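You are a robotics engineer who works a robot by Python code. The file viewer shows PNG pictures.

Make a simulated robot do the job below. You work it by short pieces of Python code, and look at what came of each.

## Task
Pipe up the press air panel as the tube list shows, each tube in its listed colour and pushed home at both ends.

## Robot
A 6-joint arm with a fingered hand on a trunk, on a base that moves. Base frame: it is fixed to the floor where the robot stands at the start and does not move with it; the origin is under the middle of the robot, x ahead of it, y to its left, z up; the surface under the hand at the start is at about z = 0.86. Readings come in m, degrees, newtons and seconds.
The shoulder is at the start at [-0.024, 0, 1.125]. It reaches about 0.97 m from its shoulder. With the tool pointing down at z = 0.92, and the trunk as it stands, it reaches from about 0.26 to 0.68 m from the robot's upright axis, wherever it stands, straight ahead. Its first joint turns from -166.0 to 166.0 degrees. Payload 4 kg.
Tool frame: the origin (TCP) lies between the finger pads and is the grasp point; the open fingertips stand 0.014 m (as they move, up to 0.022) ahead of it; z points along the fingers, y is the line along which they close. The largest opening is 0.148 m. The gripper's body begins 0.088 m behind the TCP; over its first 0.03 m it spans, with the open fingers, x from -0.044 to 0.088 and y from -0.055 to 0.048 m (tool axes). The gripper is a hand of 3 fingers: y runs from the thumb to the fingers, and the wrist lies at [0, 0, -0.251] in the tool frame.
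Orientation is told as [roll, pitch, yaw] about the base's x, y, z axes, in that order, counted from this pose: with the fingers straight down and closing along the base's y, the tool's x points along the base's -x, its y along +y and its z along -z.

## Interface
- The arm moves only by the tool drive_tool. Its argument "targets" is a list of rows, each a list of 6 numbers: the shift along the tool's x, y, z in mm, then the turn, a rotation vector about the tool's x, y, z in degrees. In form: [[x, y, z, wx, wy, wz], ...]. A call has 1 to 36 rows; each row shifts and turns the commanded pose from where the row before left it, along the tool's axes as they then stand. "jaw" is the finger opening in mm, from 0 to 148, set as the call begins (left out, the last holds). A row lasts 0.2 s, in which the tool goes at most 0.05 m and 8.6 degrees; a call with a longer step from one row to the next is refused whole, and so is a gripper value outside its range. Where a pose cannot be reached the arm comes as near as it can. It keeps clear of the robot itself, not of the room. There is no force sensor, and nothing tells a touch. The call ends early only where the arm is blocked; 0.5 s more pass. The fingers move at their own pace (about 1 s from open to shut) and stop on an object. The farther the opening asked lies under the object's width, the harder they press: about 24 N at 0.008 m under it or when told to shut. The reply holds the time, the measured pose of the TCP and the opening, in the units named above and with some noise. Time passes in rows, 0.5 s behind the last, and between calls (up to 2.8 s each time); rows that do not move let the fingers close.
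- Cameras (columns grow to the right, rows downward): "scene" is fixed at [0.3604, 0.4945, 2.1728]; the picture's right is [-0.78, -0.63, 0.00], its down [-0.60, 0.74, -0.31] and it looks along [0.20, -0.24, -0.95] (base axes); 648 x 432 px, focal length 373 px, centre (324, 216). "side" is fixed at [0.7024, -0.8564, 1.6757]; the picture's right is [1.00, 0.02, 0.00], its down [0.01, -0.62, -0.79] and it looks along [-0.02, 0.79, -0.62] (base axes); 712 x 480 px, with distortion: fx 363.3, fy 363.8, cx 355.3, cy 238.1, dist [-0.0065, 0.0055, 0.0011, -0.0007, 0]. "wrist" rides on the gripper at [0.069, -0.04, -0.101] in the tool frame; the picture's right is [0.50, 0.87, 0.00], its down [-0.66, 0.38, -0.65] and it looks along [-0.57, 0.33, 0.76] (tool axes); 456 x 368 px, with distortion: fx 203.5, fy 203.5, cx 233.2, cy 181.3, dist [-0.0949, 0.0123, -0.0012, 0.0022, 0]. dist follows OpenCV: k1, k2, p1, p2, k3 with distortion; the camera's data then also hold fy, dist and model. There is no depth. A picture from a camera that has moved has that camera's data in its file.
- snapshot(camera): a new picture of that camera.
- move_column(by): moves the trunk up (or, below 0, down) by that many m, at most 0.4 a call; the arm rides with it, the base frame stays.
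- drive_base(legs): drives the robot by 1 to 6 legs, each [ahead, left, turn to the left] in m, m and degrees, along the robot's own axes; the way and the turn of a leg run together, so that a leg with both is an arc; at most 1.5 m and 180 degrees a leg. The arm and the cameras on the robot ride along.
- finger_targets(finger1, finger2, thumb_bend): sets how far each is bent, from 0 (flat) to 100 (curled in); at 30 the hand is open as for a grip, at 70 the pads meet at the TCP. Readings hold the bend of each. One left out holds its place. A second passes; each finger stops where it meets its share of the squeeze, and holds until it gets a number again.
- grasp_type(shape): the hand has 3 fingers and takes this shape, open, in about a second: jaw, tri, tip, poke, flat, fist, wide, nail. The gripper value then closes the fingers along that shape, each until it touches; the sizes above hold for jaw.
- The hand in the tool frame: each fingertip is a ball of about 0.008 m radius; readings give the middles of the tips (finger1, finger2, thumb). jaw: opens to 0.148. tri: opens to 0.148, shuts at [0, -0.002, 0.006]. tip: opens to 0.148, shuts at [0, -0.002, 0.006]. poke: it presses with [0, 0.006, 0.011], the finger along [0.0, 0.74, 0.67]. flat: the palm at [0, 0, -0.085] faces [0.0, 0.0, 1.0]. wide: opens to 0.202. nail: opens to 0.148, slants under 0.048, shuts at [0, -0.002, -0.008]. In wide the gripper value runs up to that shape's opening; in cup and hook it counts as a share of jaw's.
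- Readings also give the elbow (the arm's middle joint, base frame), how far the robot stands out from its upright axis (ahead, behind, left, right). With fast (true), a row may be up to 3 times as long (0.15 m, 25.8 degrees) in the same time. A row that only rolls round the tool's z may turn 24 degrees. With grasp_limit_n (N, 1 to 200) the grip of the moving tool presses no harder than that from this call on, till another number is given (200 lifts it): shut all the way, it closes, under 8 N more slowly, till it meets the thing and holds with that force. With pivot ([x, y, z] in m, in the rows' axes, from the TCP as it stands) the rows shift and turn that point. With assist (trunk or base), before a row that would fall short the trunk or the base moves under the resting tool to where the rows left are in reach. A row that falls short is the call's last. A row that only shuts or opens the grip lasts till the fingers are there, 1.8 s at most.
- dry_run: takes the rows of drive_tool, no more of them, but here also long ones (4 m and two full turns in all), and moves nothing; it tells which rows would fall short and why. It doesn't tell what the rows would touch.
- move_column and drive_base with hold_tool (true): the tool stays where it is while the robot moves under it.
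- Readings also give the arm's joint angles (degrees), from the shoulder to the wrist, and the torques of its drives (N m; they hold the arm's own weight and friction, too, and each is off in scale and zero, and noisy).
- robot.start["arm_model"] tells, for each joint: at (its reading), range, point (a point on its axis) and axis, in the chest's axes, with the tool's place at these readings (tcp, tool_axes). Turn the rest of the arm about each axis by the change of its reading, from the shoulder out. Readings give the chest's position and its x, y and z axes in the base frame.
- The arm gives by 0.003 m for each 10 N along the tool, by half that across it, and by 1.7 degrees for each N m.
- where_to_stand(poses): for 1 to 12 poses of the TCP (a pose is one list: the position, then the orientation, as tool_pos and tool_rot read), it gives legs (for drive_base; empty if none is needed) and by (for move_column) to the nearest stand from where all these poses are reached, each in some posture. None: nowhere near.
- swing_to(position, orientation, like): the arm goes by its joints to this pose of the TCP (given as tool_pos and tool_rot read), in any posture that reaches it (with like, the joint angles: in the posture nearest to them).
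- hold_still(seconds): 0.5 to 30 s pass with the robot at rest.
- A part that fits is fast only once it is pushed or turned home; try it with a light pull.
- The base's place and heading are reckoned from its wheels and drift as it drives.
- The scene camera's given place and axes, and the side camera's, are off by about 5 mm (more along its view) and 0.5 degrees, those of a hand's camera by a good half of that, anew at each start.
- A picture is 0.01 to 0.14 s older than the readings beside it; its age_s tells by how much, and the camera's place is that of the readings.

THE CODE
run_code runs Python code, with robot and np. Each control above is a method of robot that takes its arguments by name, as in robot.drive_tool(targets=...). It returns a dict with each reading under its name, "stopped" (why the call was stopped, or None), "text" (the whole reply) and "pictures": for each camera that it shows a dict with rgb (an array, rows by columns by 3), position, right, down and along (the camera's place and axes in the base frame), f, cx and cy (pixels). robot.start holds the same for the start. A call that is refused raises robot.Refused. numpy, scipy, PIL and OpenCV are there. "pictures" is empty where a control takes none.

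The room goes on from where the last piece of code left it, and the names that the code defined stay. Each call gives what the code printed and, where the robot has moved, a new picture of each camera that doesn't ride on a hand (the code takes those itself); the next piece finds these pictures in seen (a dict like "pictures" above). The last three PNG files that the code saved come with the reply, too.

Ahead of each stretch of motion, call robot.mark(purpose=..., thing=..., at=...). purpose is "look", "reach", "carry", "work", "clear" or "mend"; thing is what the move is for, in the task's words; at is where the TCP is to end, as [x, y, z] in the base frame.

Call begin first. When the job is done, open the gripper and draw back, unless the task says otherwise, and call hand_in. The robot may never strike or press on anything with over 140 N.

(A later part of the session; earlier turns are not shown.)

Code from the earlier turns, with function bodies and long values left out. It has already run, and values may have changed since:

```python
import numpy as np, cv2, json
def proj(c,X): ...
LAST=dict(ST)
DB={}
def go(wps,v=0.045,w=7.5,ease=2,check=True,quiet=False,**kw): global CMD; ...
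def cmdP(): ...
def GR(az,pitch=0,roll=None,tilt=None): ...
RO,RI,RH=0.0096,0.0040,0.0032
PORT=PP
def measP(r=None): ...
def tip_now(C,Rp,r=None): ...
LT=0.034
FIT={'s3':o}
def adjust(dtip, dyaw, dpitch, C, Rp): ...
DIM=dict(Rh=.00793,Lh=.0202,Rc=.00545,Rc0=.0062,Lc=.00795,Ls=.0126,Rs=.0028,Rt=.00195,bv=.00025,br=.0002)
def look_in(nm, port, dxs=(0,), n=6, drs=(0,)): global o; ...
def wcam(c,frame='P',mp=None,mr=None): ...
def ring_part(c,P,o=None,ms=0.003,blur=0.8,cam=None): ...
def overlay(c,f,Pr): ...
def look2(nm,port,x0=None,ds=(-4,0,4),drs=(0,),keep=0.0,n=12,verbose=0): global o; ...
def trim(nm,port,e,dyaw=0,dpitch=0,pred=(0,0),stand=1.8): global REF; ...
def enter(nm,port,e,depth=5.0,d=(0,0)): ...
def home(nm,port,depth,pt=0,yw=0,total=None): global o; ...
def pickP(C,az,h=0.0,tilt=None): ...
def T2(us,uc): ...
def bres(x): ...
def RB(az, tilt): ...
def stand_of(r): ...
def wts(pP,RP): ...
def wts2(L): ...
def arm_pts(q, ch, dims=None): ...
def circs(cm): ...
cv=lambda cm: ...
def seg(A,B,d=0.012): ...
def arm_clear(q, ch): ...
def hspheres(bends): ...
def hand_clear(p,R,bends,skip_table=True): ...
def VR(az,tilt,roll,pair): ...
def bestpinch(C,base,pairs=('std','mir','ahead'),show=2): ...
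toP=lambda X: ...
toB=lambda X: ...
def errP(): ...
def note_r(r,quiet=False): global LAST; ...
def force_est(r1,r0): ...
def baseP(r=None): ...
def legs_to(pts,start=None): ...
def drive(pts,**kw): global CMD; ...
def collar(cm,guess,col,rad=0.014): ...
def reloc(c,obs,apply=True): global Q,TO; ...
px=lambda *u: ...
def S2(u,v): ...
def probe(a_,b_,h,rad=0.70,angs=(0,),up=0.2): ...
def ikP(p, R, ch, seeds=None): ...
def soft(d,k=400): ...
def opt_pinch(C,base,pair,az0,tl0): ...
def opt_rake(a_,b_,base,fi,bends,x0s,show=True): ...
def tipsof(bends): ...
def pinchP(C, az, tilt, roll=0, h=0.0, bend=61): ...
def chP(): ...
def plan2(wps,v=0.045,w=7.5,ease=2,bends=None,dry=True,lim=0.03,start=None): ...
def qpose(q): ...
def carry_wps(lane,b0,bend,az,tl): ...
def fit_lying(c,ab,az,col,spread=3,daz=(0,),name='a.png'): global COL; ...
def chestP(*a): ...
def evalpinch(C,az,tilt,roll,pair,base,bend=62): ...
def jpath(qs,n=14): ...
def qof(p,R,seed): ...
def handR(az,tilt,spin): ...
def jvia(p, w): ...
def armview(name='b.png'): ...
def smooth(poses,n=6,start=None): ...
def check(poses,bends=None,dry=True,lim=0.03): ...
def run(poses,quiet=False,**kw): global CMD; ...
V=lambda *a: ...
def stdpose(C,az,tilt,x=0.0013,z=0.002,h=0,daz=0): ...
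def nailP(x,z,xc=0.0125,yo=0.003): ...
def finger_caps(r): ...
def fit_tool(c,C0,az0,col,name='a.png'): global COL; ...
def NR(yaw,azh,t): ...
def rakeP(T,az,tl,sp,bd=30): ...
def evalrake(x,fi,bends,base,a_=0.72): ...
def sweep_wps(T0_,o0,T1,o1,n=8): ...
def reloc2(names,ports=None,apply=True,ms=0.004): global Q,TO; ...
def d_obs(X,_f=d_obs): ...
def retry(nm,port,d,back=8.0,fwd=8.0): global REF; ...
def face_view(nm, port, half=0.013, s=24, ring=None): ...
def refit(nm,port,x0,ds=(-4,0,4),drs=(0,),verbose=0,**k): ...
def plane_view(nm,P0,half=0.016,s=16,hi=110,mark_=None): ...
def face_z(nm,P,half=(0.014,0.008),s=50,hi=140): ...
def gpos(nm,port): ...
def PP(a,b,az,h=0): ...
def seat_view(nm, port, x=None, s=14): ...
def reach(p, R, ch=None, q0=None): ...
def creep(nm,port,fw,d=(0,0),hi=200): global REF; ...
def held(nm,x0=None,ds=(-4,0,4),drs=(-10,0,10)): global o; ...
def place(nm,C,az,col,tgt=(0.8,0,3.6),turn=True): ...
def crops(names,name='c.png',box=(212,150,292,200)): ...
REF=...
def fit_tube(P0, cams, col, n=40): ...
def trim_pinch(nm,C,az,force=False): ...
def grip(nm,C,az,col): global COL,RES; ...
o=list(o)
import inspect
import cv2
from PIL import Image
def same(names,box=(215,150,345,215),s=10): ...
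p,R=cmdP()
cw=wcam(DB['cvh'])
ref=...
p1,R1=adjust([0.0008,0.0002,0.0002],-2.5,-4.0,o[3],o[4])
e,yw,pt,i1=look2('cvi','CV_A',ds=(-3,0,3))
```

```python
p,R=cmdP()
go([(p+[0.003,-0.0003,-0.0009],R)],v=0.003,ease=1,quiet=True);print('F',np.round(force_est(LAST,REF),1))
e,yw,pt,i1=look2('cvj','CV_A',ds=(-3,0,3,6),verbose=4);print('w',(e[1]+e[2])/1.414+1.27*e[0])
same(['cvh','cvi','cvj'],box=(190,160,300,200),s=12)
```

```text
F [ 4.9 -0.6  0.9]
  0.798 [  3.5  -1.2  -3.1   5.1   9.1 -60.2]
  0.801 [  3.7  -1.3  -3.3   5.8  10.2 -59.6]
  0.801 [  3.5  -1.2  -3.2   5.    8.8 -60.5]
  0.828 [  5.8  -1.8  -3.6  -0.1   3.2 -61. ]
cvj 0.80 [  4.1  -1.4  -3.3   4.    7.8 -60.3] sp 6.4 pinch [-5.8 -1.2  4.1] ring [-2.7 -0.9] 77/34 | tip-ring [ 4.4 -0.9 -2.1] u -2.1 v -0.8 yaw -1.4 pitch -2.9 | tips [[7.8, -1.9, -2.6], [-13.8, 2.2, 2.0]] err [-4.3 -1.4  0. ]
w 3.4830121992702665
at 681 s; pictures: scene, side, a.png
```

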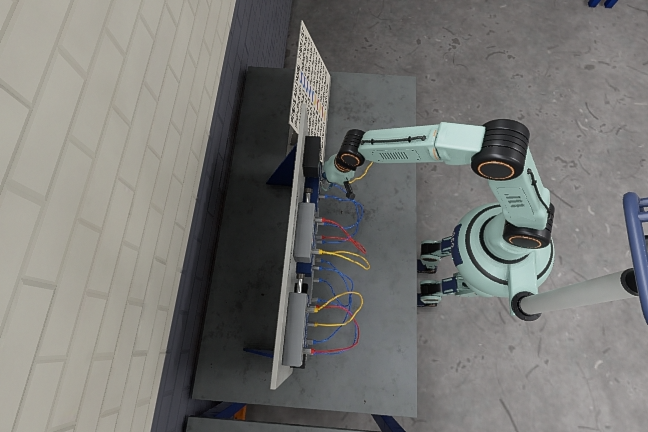

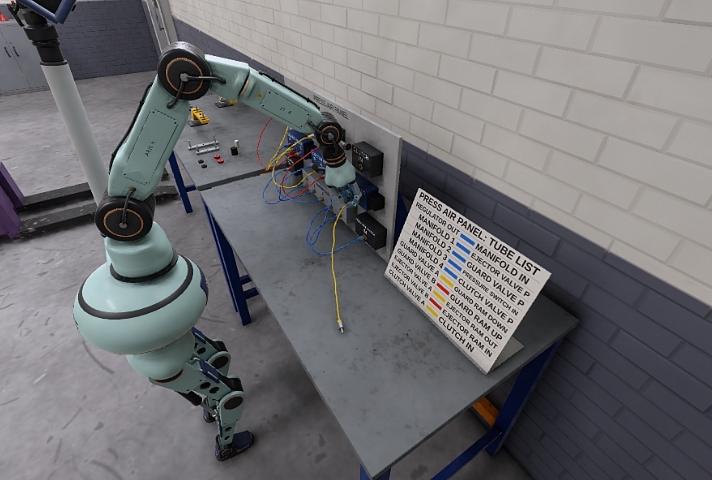

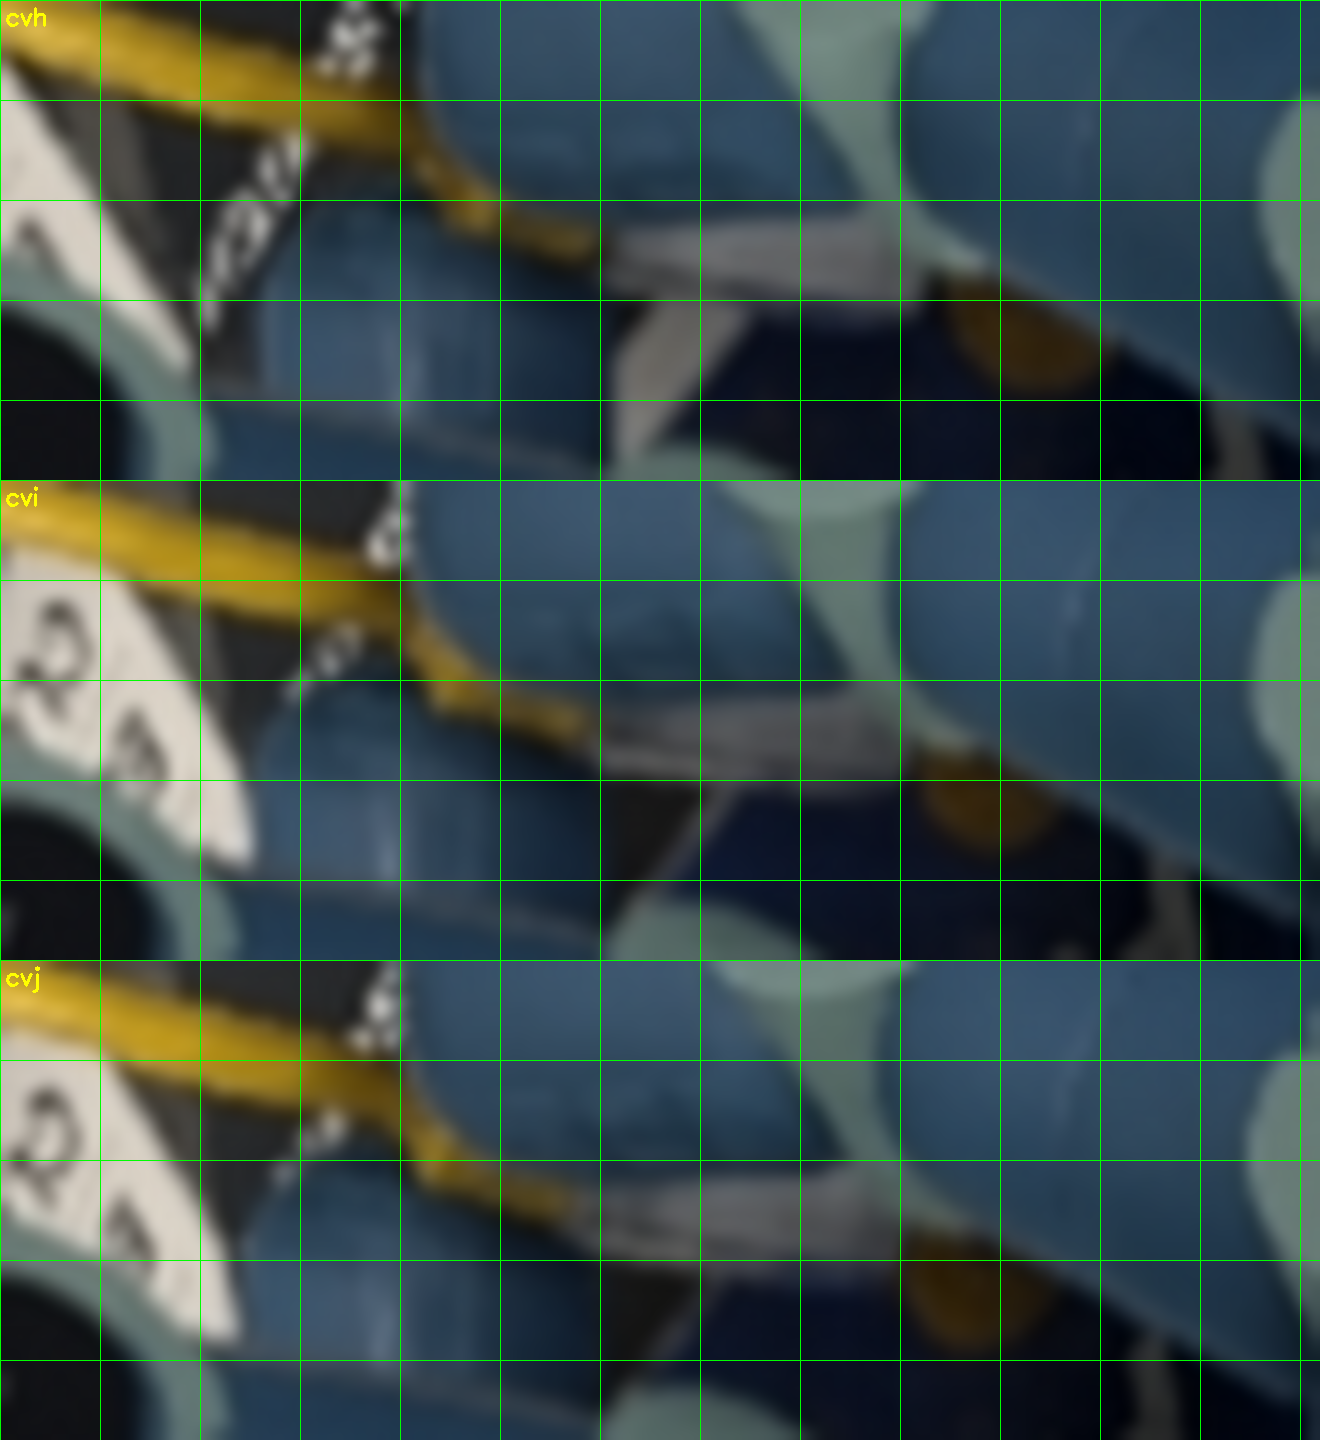

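```python
def zoom(names,s=16,w=56,h=26,g=0.6):
    out=[]
    for k in names:
        f=FIT[k];t=wcam(DB[k],'T');u0=proj(t,f[3]+f[4][:,0]*0.02)[0]
        x0,y0=int(u0[0])-28,int(u0[1])-6
        I=DB[k]['rgb'][y0:y0+h,x0:x0+w].astype(np.float32)
        J=cv2.resize(I,None,fx=s,fy=s,interpolation=cv2.INTER_LANCZOS4);J=np.ascontiguousarray((255*np.clip(J/130,0,1)**g).astype(np.uint8))
        cv2.putText(J,k,(5,25),0,0.8,(255,255,0),2);out.append(J)
    if len(out)%2:out.append(out[-1]*0)
    Image.fromarray(np.vstack([np.hstack(out[i:i+2]) for i in range(0,len(out),2)])).save('a.png')
zoom(['cvf','cvh','cvi','cvj','ebc','ebd','eof','eog'],s=14)
```

```text
at 681 s; pictures: a.png
```

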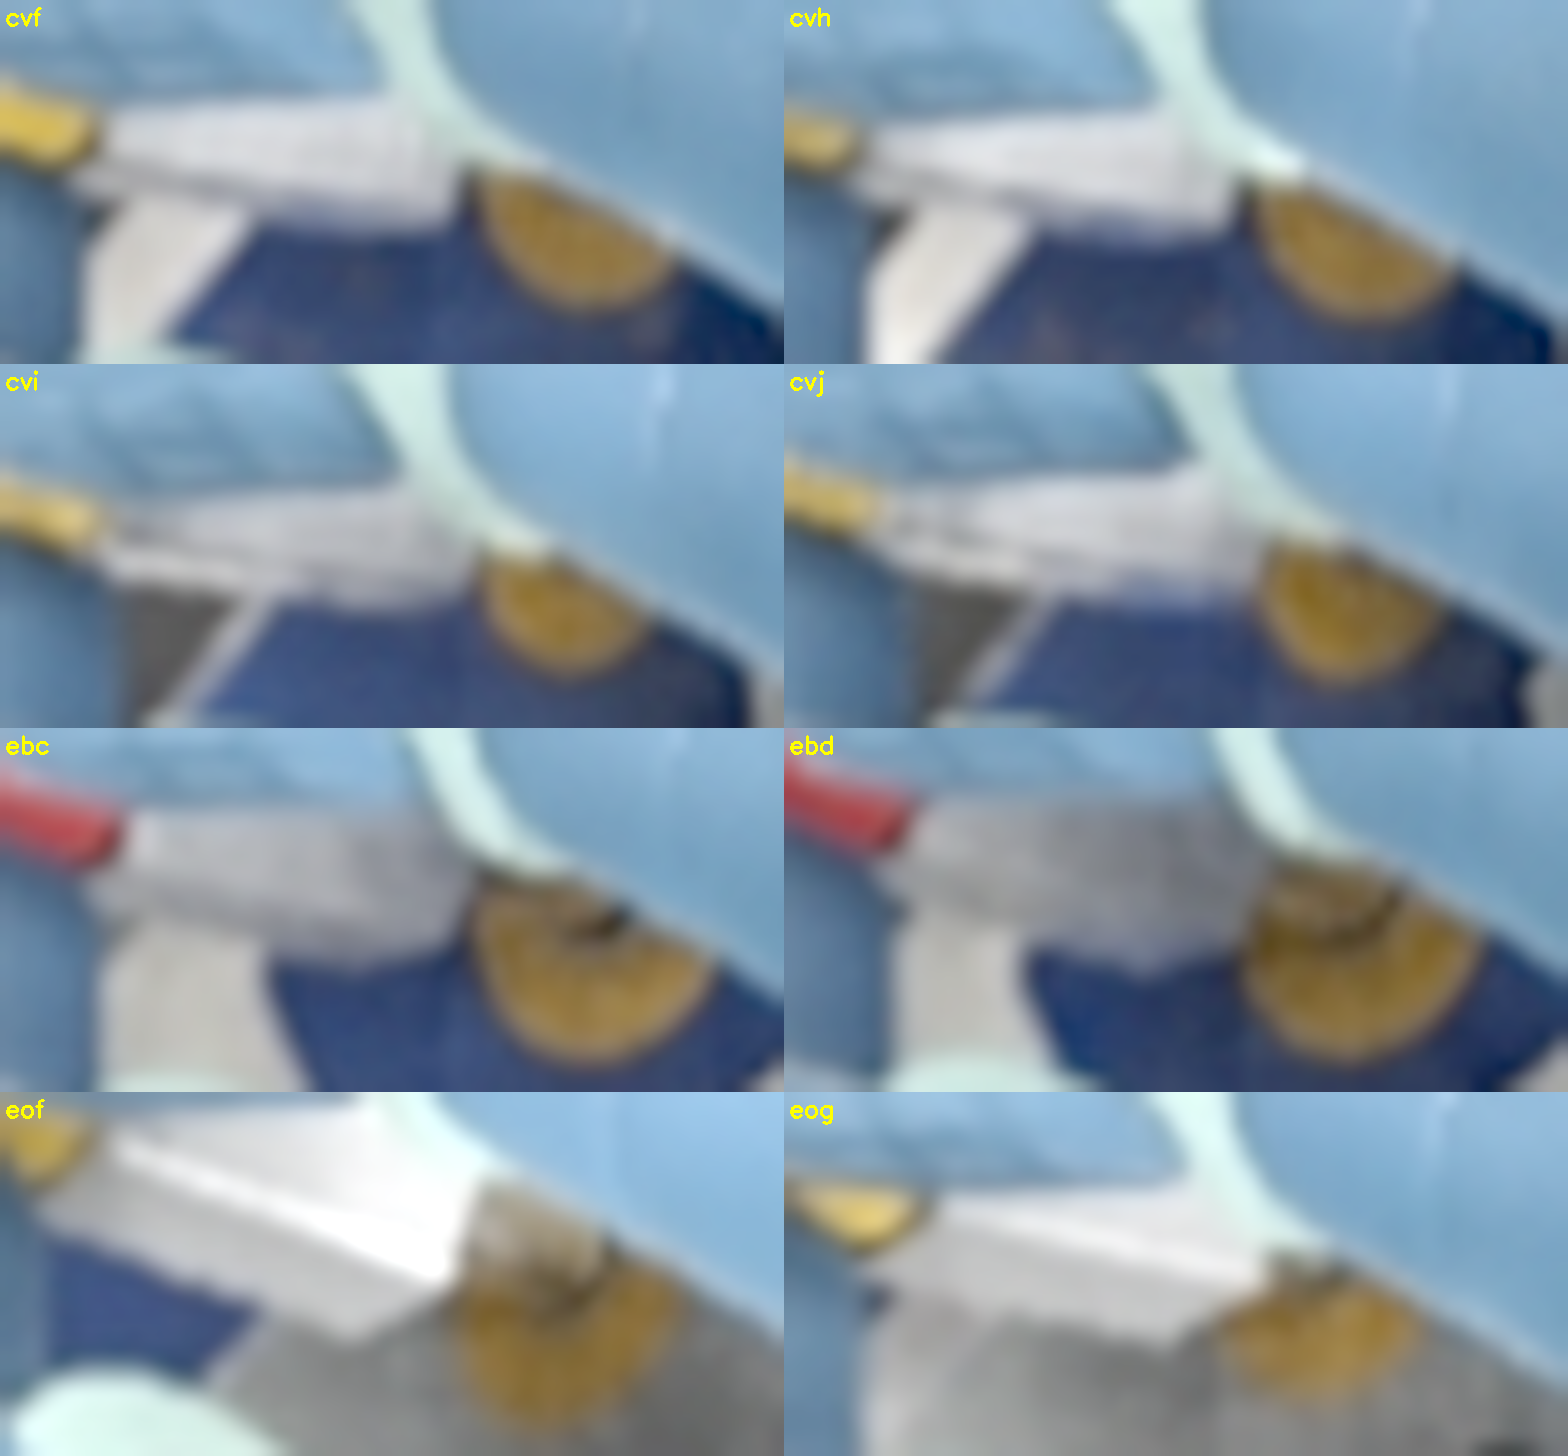

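```python
for k in ['cvd','cve','cvf','cvg','cvh','cvi','cvj','ebb','ebc','ebd','eab','ead','eae','gad','gae','m4b','m4c','m4f','m4i','m4j']:
    c=DB[k];f=FIT[k];port={'cv':'CV_A','eb':'EV_B','ea':'EV_A','ga':'GV_A','m4':'M4'}[k[:2]]
    rg=ring_part(c,PORT[port],f);cw=wcam(c);t=wcam(c,'T')
    ur=proj(cw,rg['P'])[0];uc=proj(t,f[3])[0];uf=proj(t,f[3]+f[4][:,0]*DIM['Lh'])[0];ut=proj(t,f[3]+f[4][:,0]*LT)[0]
    hp=np.degrees(np.arcsin((measP(c['r'])[1]@GR(0).T)[2,0]))
    print(k,'ring',np.round(ur,1),'C',np.round(uc,1),'front',np.round(uf,1),'tip',np.round(ut,1),'ring-C',np.round(ur-uc,1),'ring-front',np.round(ur-uf,1),'ring-tip',np.round(ur-ut,1),np.round(f[1],1),'hp %.1f'%hp)
print(DIM,RO,RH)
zoom(['cvf','cvj','ead','eae','gad','gae','m4c','m4j'],s=14)
```

```text
cvd ring [286.3 181.4] C [240.5 173. ] front [264.3 177.5] tip [278.9 180.3] ring-C [45.7  8.4] ring-front [21.9  3.9] ring-tip [7.4 1.1] [  7.4  -1.   -2.9   4.8  10.4 -58.2] hp -6.6
cve ring [282.2 181.6] C [240.6 172.8] front [264.2 177.4] tip [278.6 180.2] ring-C [41.6  8.8] ring-front [18.1  4.2] ring-tip [3.7 1.4] [  7.5  -1.   -3.    4.2  10.1 -57.1] hp -6.5
cvf ring [279.4 179.6] C [241.1 172.7] front [265.5 177.1] tip [280.6 179.9] ring-C [38.3  6.9] ring-front [13.8  2.5] ring-tip [-1.2 -0.2] [  7.6  -0.7  -2.8   6.7  11.8 -57.1] hp -6.5
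cvg ring [277.3 179.6] C [239.8 172.2] front [264.2 176.8] tip [279.2 179.6] ring-C [37.5  7.4] ring-front [13.1  2.8] ring-tip [-1.9 -0. ] [  6.6  -0.6  -3.1   6.   11.5 -55.3] hp -6.6
cvh ring [276.6 179.3] C [239.4 172.2] front [263.4 176.6] tip [278.1 179.3] ring-C [37.2  7.1] ring-front [13.2  2.7] ring-tip [-1.5  0.1] [  6.5  -0.8  -3.3   5.2  10.2 -54.8] hp -6.7
cvi ring [273.2 177.6] C [238.2 172.1] front [261.  175.8] tip [274.8 178.1] ring-C [35.   5.5] ring-front [12.1  1.7] ring-tip [-1.6 -0.5] [  6.1  -1.4  -3.9   2.9   6.3 -60.8] hp -10.7
cvj ring [271.4 179.1] C [236.4 172.5] front [260.1 176.4] tip [274.5 178.8] ring-C [35.1  6.7] ring-front [11.3  2.7] ring-tip [-3.   0.3] [  4.1  -1.4  -3.3   4.    7.8 -60.3] hp -10.7
ebb ring [278.3 182.8] C [240.9 171.2] front [263.6 177.8] tip [277.2 181.8] ring-C [37.3 11.6] ring-front [14.7  5. ] ring-tip [1.1 1. ] [ 7.3  0.1 -3.6 -0.3 11.4  3.3] hp -7.8
ebc ring [277.7 181.9] C [240.9 171.3] front [263.4 177.7] tip [277.  181.6] ring-C [36.8 10.6] ring-front [14.3  4.2] ring-tip [0.7 0.3] [ 7.4 -0.1 -3.6 -0.3 10.9  3.7] hp -7.8
ebd ring [274.9 182.4] C [240.3 171.3] front [262.7 178.8] tip [276.2 183.3] ring-C [34.6 11.1] ring-front [12.2  3.6] ring-tip [-1.3 -0.9] [ 6.6  0.1 -3.3 -2.1 12.2  4.5] hp -7.9
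eab ring [276.8 186.1] C [241.5 170.6] front [262.5 179.5] tip [275.  184.9] ring-C [35.3 15.5] ring-front [14.4  6.6] ring-tip [1.8 1.2] [ 8.4 -0.1 -4.4 -6.1 12.9 63.6] hp -10.1
ead ring [274.4 183.6] C [241.5 170.7] front [262.6 179.4] tip [275.3 184.6] ring-C [32.9 12.9] ring-front [11.8  4.3] ring-tip [-0.9 -1. ] [ 8.4 -0.1 -4.3 -5.5 12.7 63.7] hp -10.0
eae ring [272.3 183.7] C [241.1 170.7] front [261.9 179.8] tip [274.5 185.4] ring-C [31.2 13.1] ring-front [10.4  3.9] ring-tip [-2.2 -1.6] [ 8.1 -0.2 -4.4 -6.7 13.2 64.6] hp -10.1
gad ring [274.  179.3] C [240.5 170.9] front [261.3 176.4] tip [273.7 179.7] ring-C [33.5  8.4] ring-front [12.7  2.9] ring-tip [ 0.3 -0.3] [ 7.3 -0.1 -4.  -3.2  5.4 65.1] hp -5.5
gae ring [270.8 178.7] C [240.1 171. ] front [260.7 176.5] tip [272.9 179.8] ring-C [30.7  7.7] ring-front [10.1  2.2] ring-tip [-2.1 -1. ] [ 7.3 -0.4 -4.2 -3.7  5.1 65.4] hp -5.5
m4b ring [278.7 178.6] C [240.3 169.6] front [263.6 174.7] tip [277.6 177.8] ring-C [38.3  9. ] ring-front [15.1  3.9] ring-tip [1.  0.8] [ 6.7  0.7 -4.3  2.7  9.4  0.9] hp -8.1
m4c ring [273.6 176.8] C [234.9 168.2] front [258.3 173. ] tip [272.3 175.9] ring-C [38.6  8.7] ring-front [15.3  3.8] ring-tip [1.3 0.9] [ 2.4  0.7 -5.1  1.7  7.2  0.7] hp -8.2
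m4f ring [274.6 177.4] C [237.2 168.2] front [258.5 173.4] tip [271.1 176.5] ring-C [37.4  9.2] ring-front [16.1  4. ] ring-tip [3.5 0.9] [ 4.5  0.7 -5.4 -2.5  4.5 -1.1] hp -8.2
m4i ring [277.1 178. ] C [240.5 168.4] front [264.3 174. ] tip [278.9 177.5] ring-C [36.7  9.6] ring-front [12.8  4. ] ring-tip [-1.8  0.5] [ 6.6  1.4 -4.8  3.7 11.7 -3.1] hp -8.1
m4j ring [272.2 177.5] C [239.  168.2] front [262.9 174. ] tip [277.5 177.5] ring-C [33.2  9.3] ring-front [9.3 3.5] ring-tip [-5.3  0. ] [ 5.3  1.5 -4.8  3.2 11.5 -2.1] hp -8.2
{'Rh': 0.00793, 'Lh': 0.0202, 'Rc': 0.00545, 'Rc0': 0.0062, 'Lc': 0.00795, 'Ls': 0.0126, 'Rs': 0.0028, 'Rt': 0.00195, 'bv': 0.00025, 'br': 0.0002} 0.0096 0.0032
at 681 s; pictures: a.png
```

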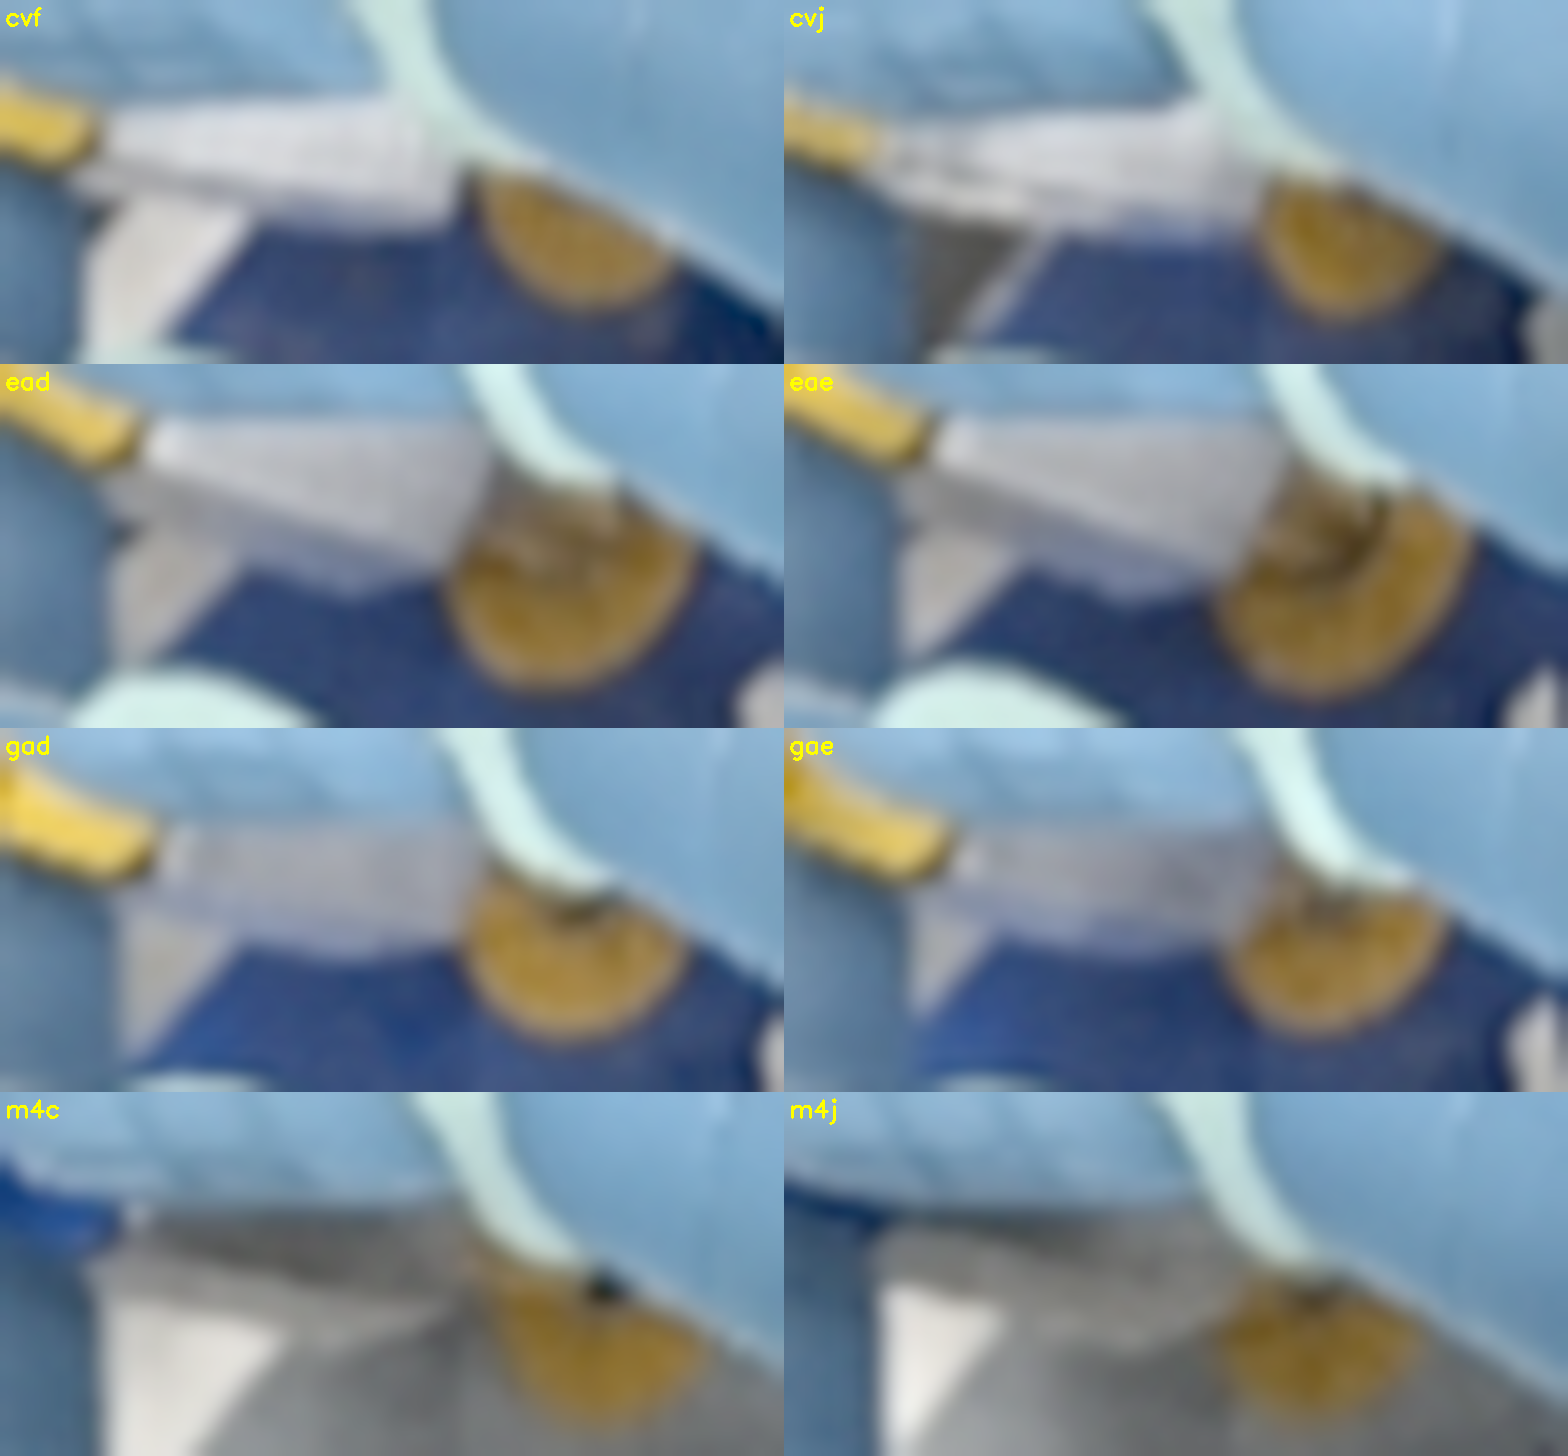

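```python
p,R=cmdP();U=V(0,1,1)/1.414*1e-3;W=V(0,-1,1)/1.414*1e-3;A=V(1e-3,0,0)
go([(p+0.7*A+0.9*U+1.0*W,R),(p+1.6*A-0.9*U+0.8*W,R),(p+3.0*A+0.3*W,R)],v=0.0015,ease=1,quiet=True);print('F',np.round(force_est(LAST,REF),1))
e,yw,pt,i1=look2('cvk','CV_A',ds=(-3,0,3,6),verbose=4);print('w',(e[1]+e[2])/1.414+1.27*e[0])
same(['cvi','cvj','cvk'],box=(190,160,300,200),s=12)
```

```text
F [ 5.9 -0.5  1. ]
  0.821 [  3.3  -1.1  -3.8   6.8  11.2 -60.8]
  0.831 [  3.4  -1.   -3.5   6.4  10.5 -60.3]
  0.835 [  3.1  -0.8  -3.4   6.   10.1 -60.9]
  0.842 [  3.9  -0.9  -3.4   3.3   7.  -61.9]
cvk 0.82 [  3.4  -0.9  -3.5   5.6   9.7 -61. ] sp 3.8 pinch [-5.9 -1.1  4.4] ring [-1.6 -1.2] 64/24 | tip-ring [ 6.1 -1.  -1.6] u -1.8 v -0.5 yaw 0.2 pitch -1.1 | tips [[7.8, -1.9, -2.6], [-13.1, 0.4, 1.5]] err [-5.  -1.5 -1. ]
w 5.854976662866045
at 682 s; pictures: scene, side, a.png
```

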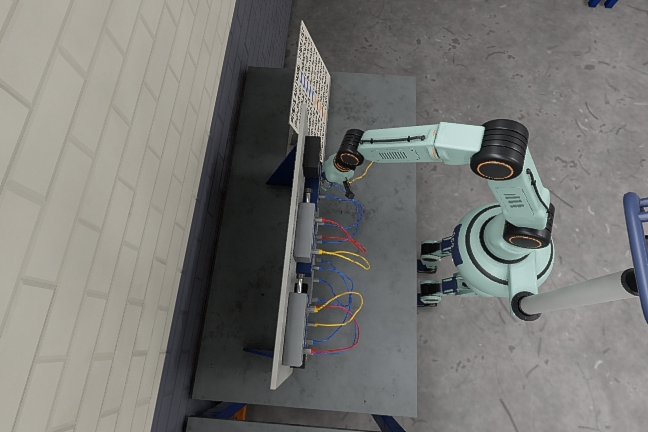

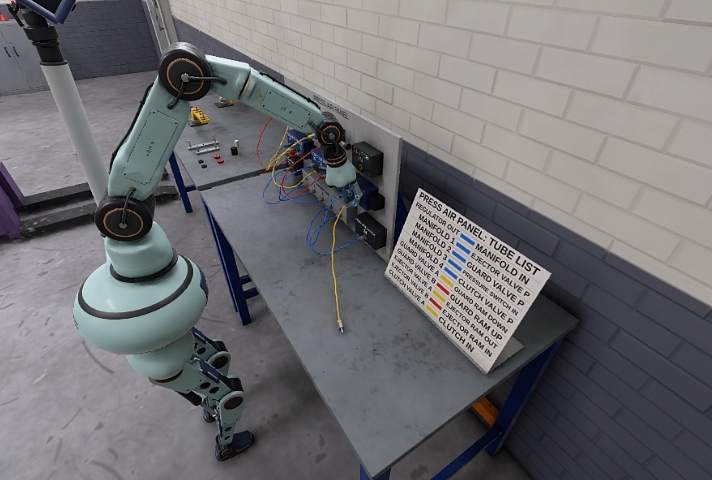

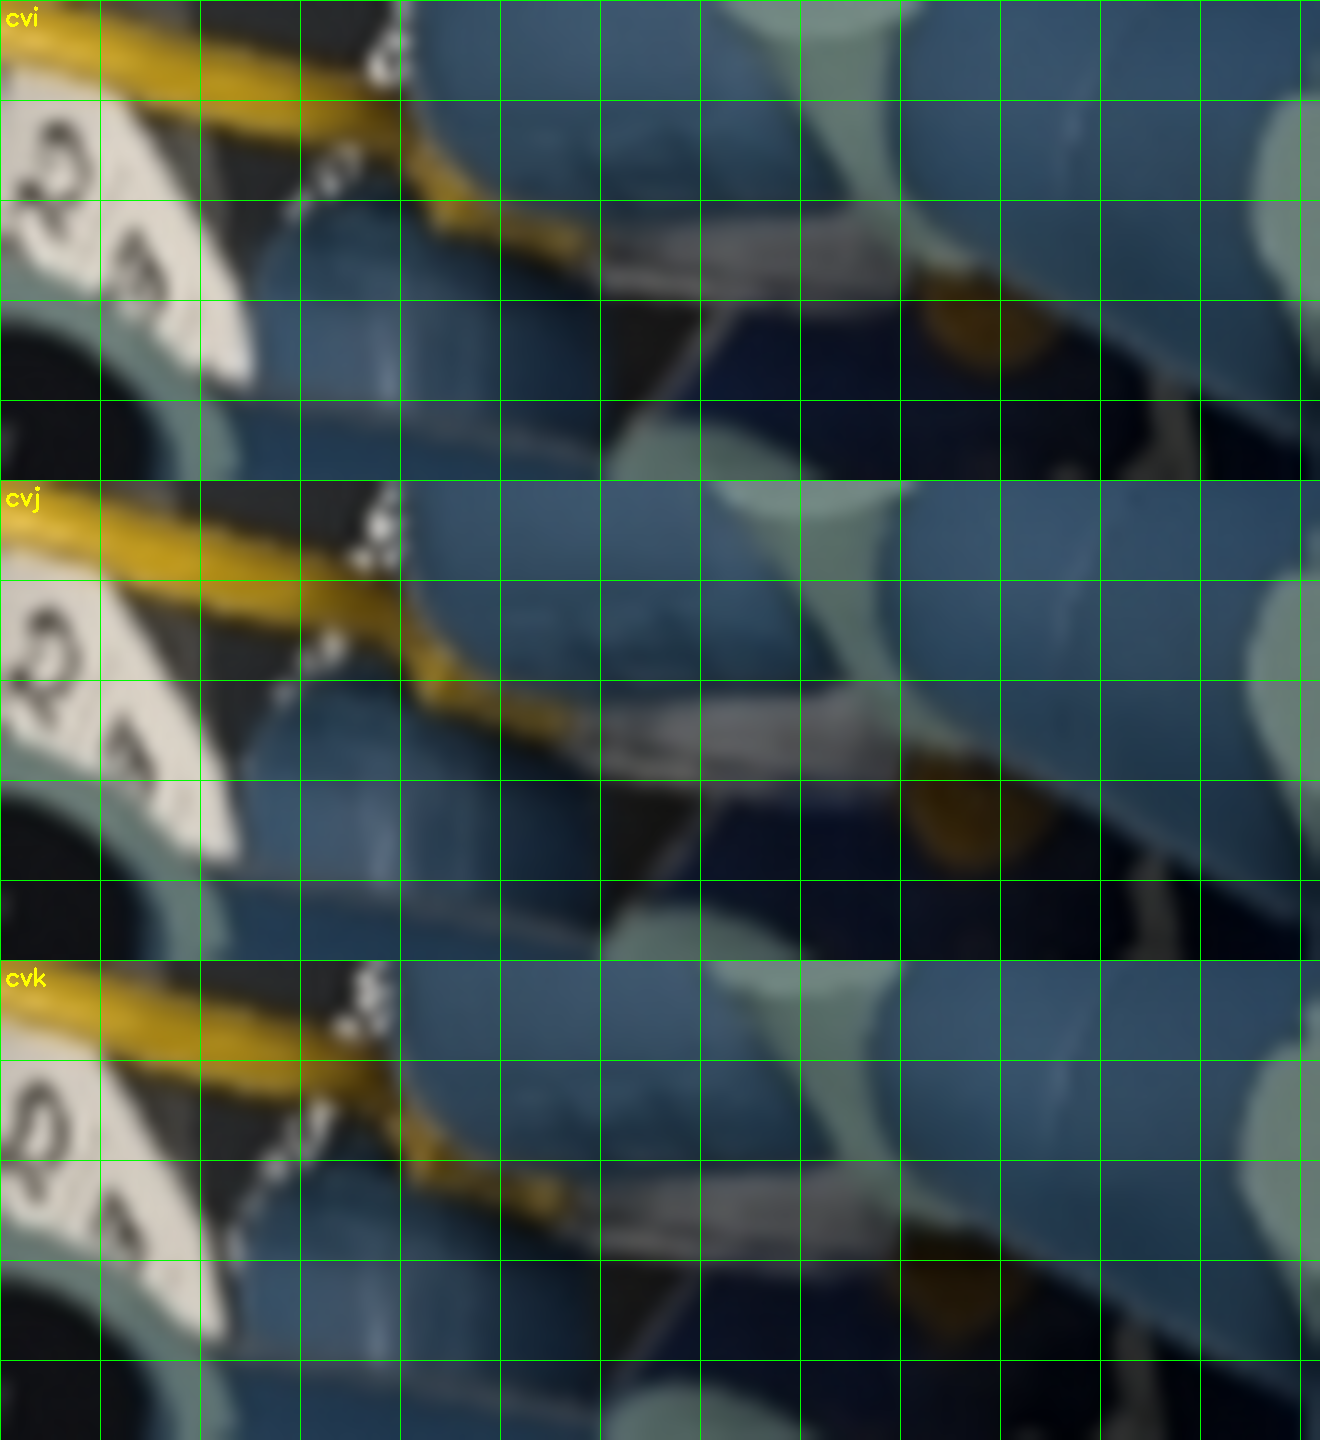

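```python
d=home('cvl','CV_A',5.5,pt=0,total=0.0155);print(d)
```

```text
F [17.8 -0.9  1.5] lean 3.0
cvl fit 0.68 [ -3.3  -0.3  -3.6   6.9   7.3 -50.6] pinch [-4.3 -1.3  3.3] ring [-1.8 -0.9] | tip-port [11.3 -0.4  0.3] yaw 1.3 pitch -0.3 tips [[7.6, -6.9, -4.4], [-11.8, -3.9, 0.4]] err [-8.6 -1.3  0.5]
11.339971272351978
at 685 s; pictures: scene, side, a.png
```

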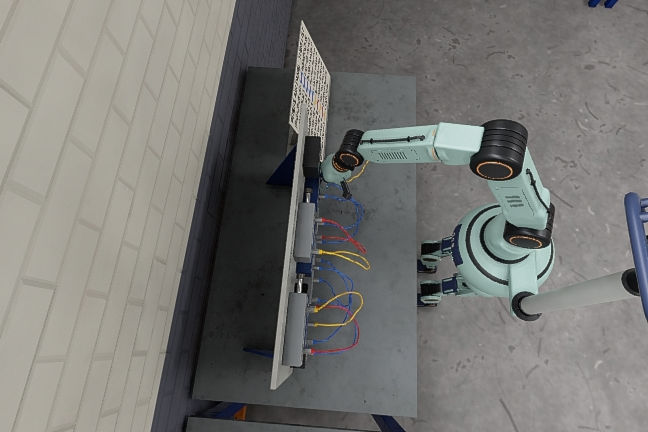

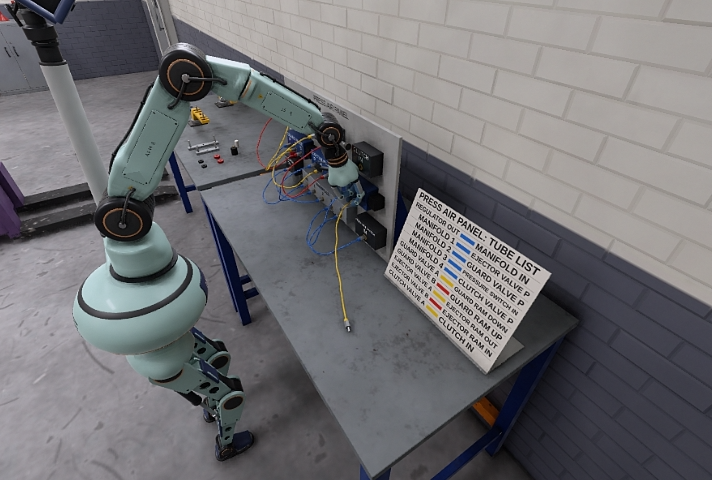

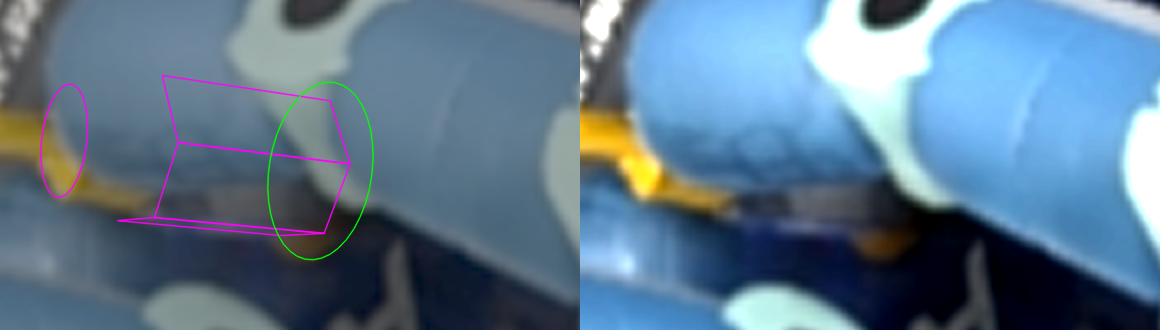

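```python
PORT0_CVA=PORT['CV_A'].copy();PORT['CV_A']=PORT['CV_A']+V(0,-0.0017,-0.0009)
p,R=cmdP()
go([(p+[0.002,0,-0.0006],R)],v=0.004,ease=1,quiet=True);print('F',np.round(force_est(LAST,REF),1))
e,yw,pt,i1=look_in('cvm','CV_A',(-2,0,2),n=12,drs=(-8,0,8))
def zoom2(names,box=(205,160,285,195),s=10,g=0.5,hi=110):
    out=[]
    for k in names:
        I=DB[k]['rgb'][box[1]:box[3],box[0]:box[2]].astype(np.float32)
        J=cv2.resize(I,None,fx=s,fy=s,interpolation=cv2.INTER_LANCZOS4);J=np.ascontiguousarray((255*np.clip(J/hi,0,1)**g).astype(np.uint8))
        cv2.putText(J,k,(5,25),0,0.8,(255,0,0),2);out.append(J)
    if len(out)%2:out.append(out[-1]*0)
    Image.fromarray(np.vstack([np.hstack(out[i:i+2]) for i in range(0,len(out),2)])).save('a.png')
zoom2(['cvl','cvm','eaf','gaf','ebe','cpd'])
```

```text
F [21.1 -0.7  2.4]
cvm fit 0.72 [ -3.4  -2.4  -5.3   3.3   6.2 -45.6] pinch [-0.9  0.3  4.8] ring [-3.  -4.1] | tip-port [10.2 -2.1 -1.8] yaw -2.2 pitch -0.7 tips [[8.4, -4.0, -2.5], [-12.7, -1.3, 0.8]] err [-11.2  -0.6   0.1]
at 686 s; pictures: scene, side, a.png
```

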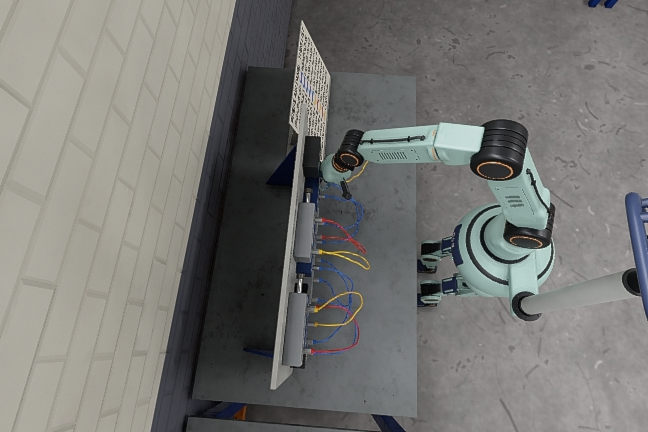

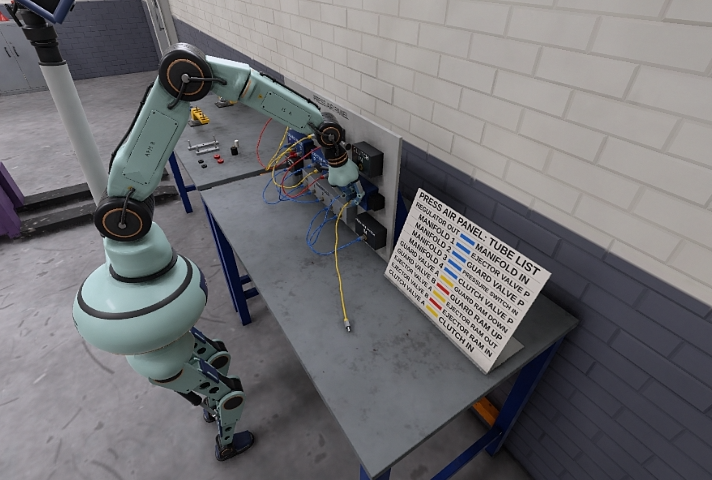

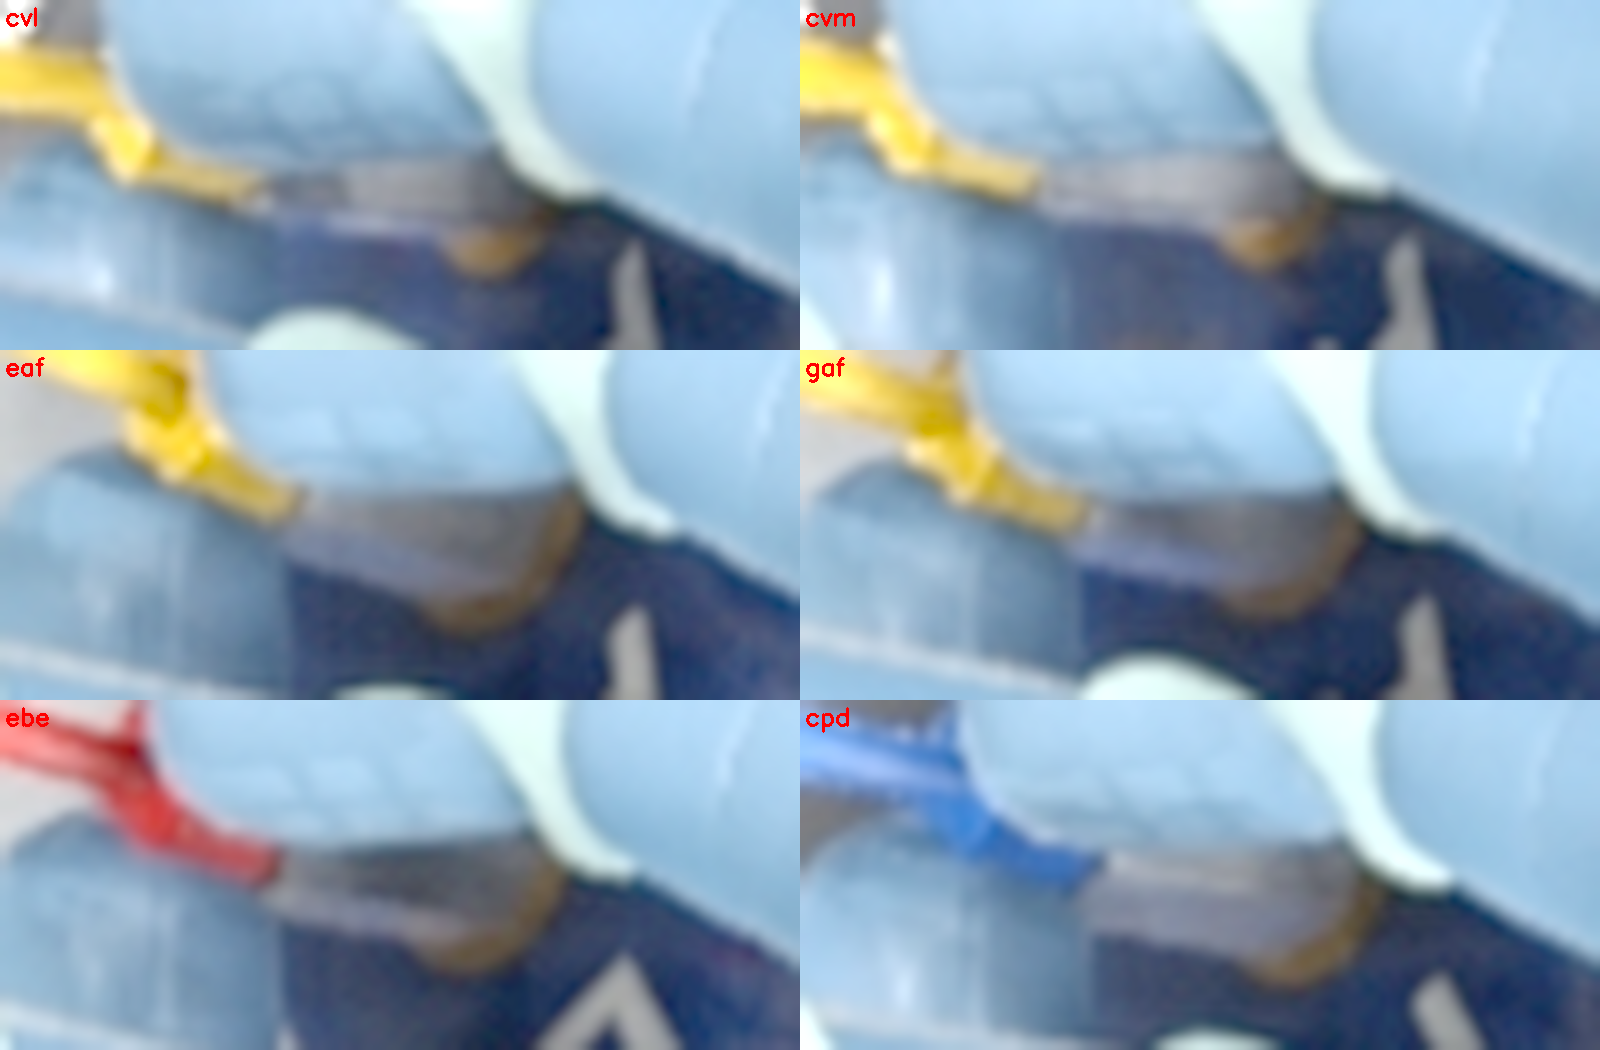

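```python
p,R=cmdP()
go([(p+[-0.0225,0,0.0003],R)],v=0.008,ease=1,quiet=True);print('F',np.round(force_est(LAST,REF),1))
o=list(FIT['cvl'])
e,yw,pt,i1=look_in('cvn','CV_A',(6,8,10,12),n=12,drs=(-5,5))
zoom2(['cvm','cvn','eag','gag','ebf','cpe'],box=(215,160,295,195))
```

```text
F [-5.1 -0.6 -1.3]
cvn fit 0.57 [  8.3  -0.4  -2.6   3.9   7.1 -56.7] pinch [-7.1 -0.2  3.6] ring [-1.1  0.3] | tip-port [12.2 -0.8 -0.1] yaw -1.5 pitch -0.3 tips [[9.9, 0.8, -0.4], [-12.0, 4.9, 2.1]] err [ 1.2 -0.5  0. ]
at 688 s; pictures: scene, side, a.png
```

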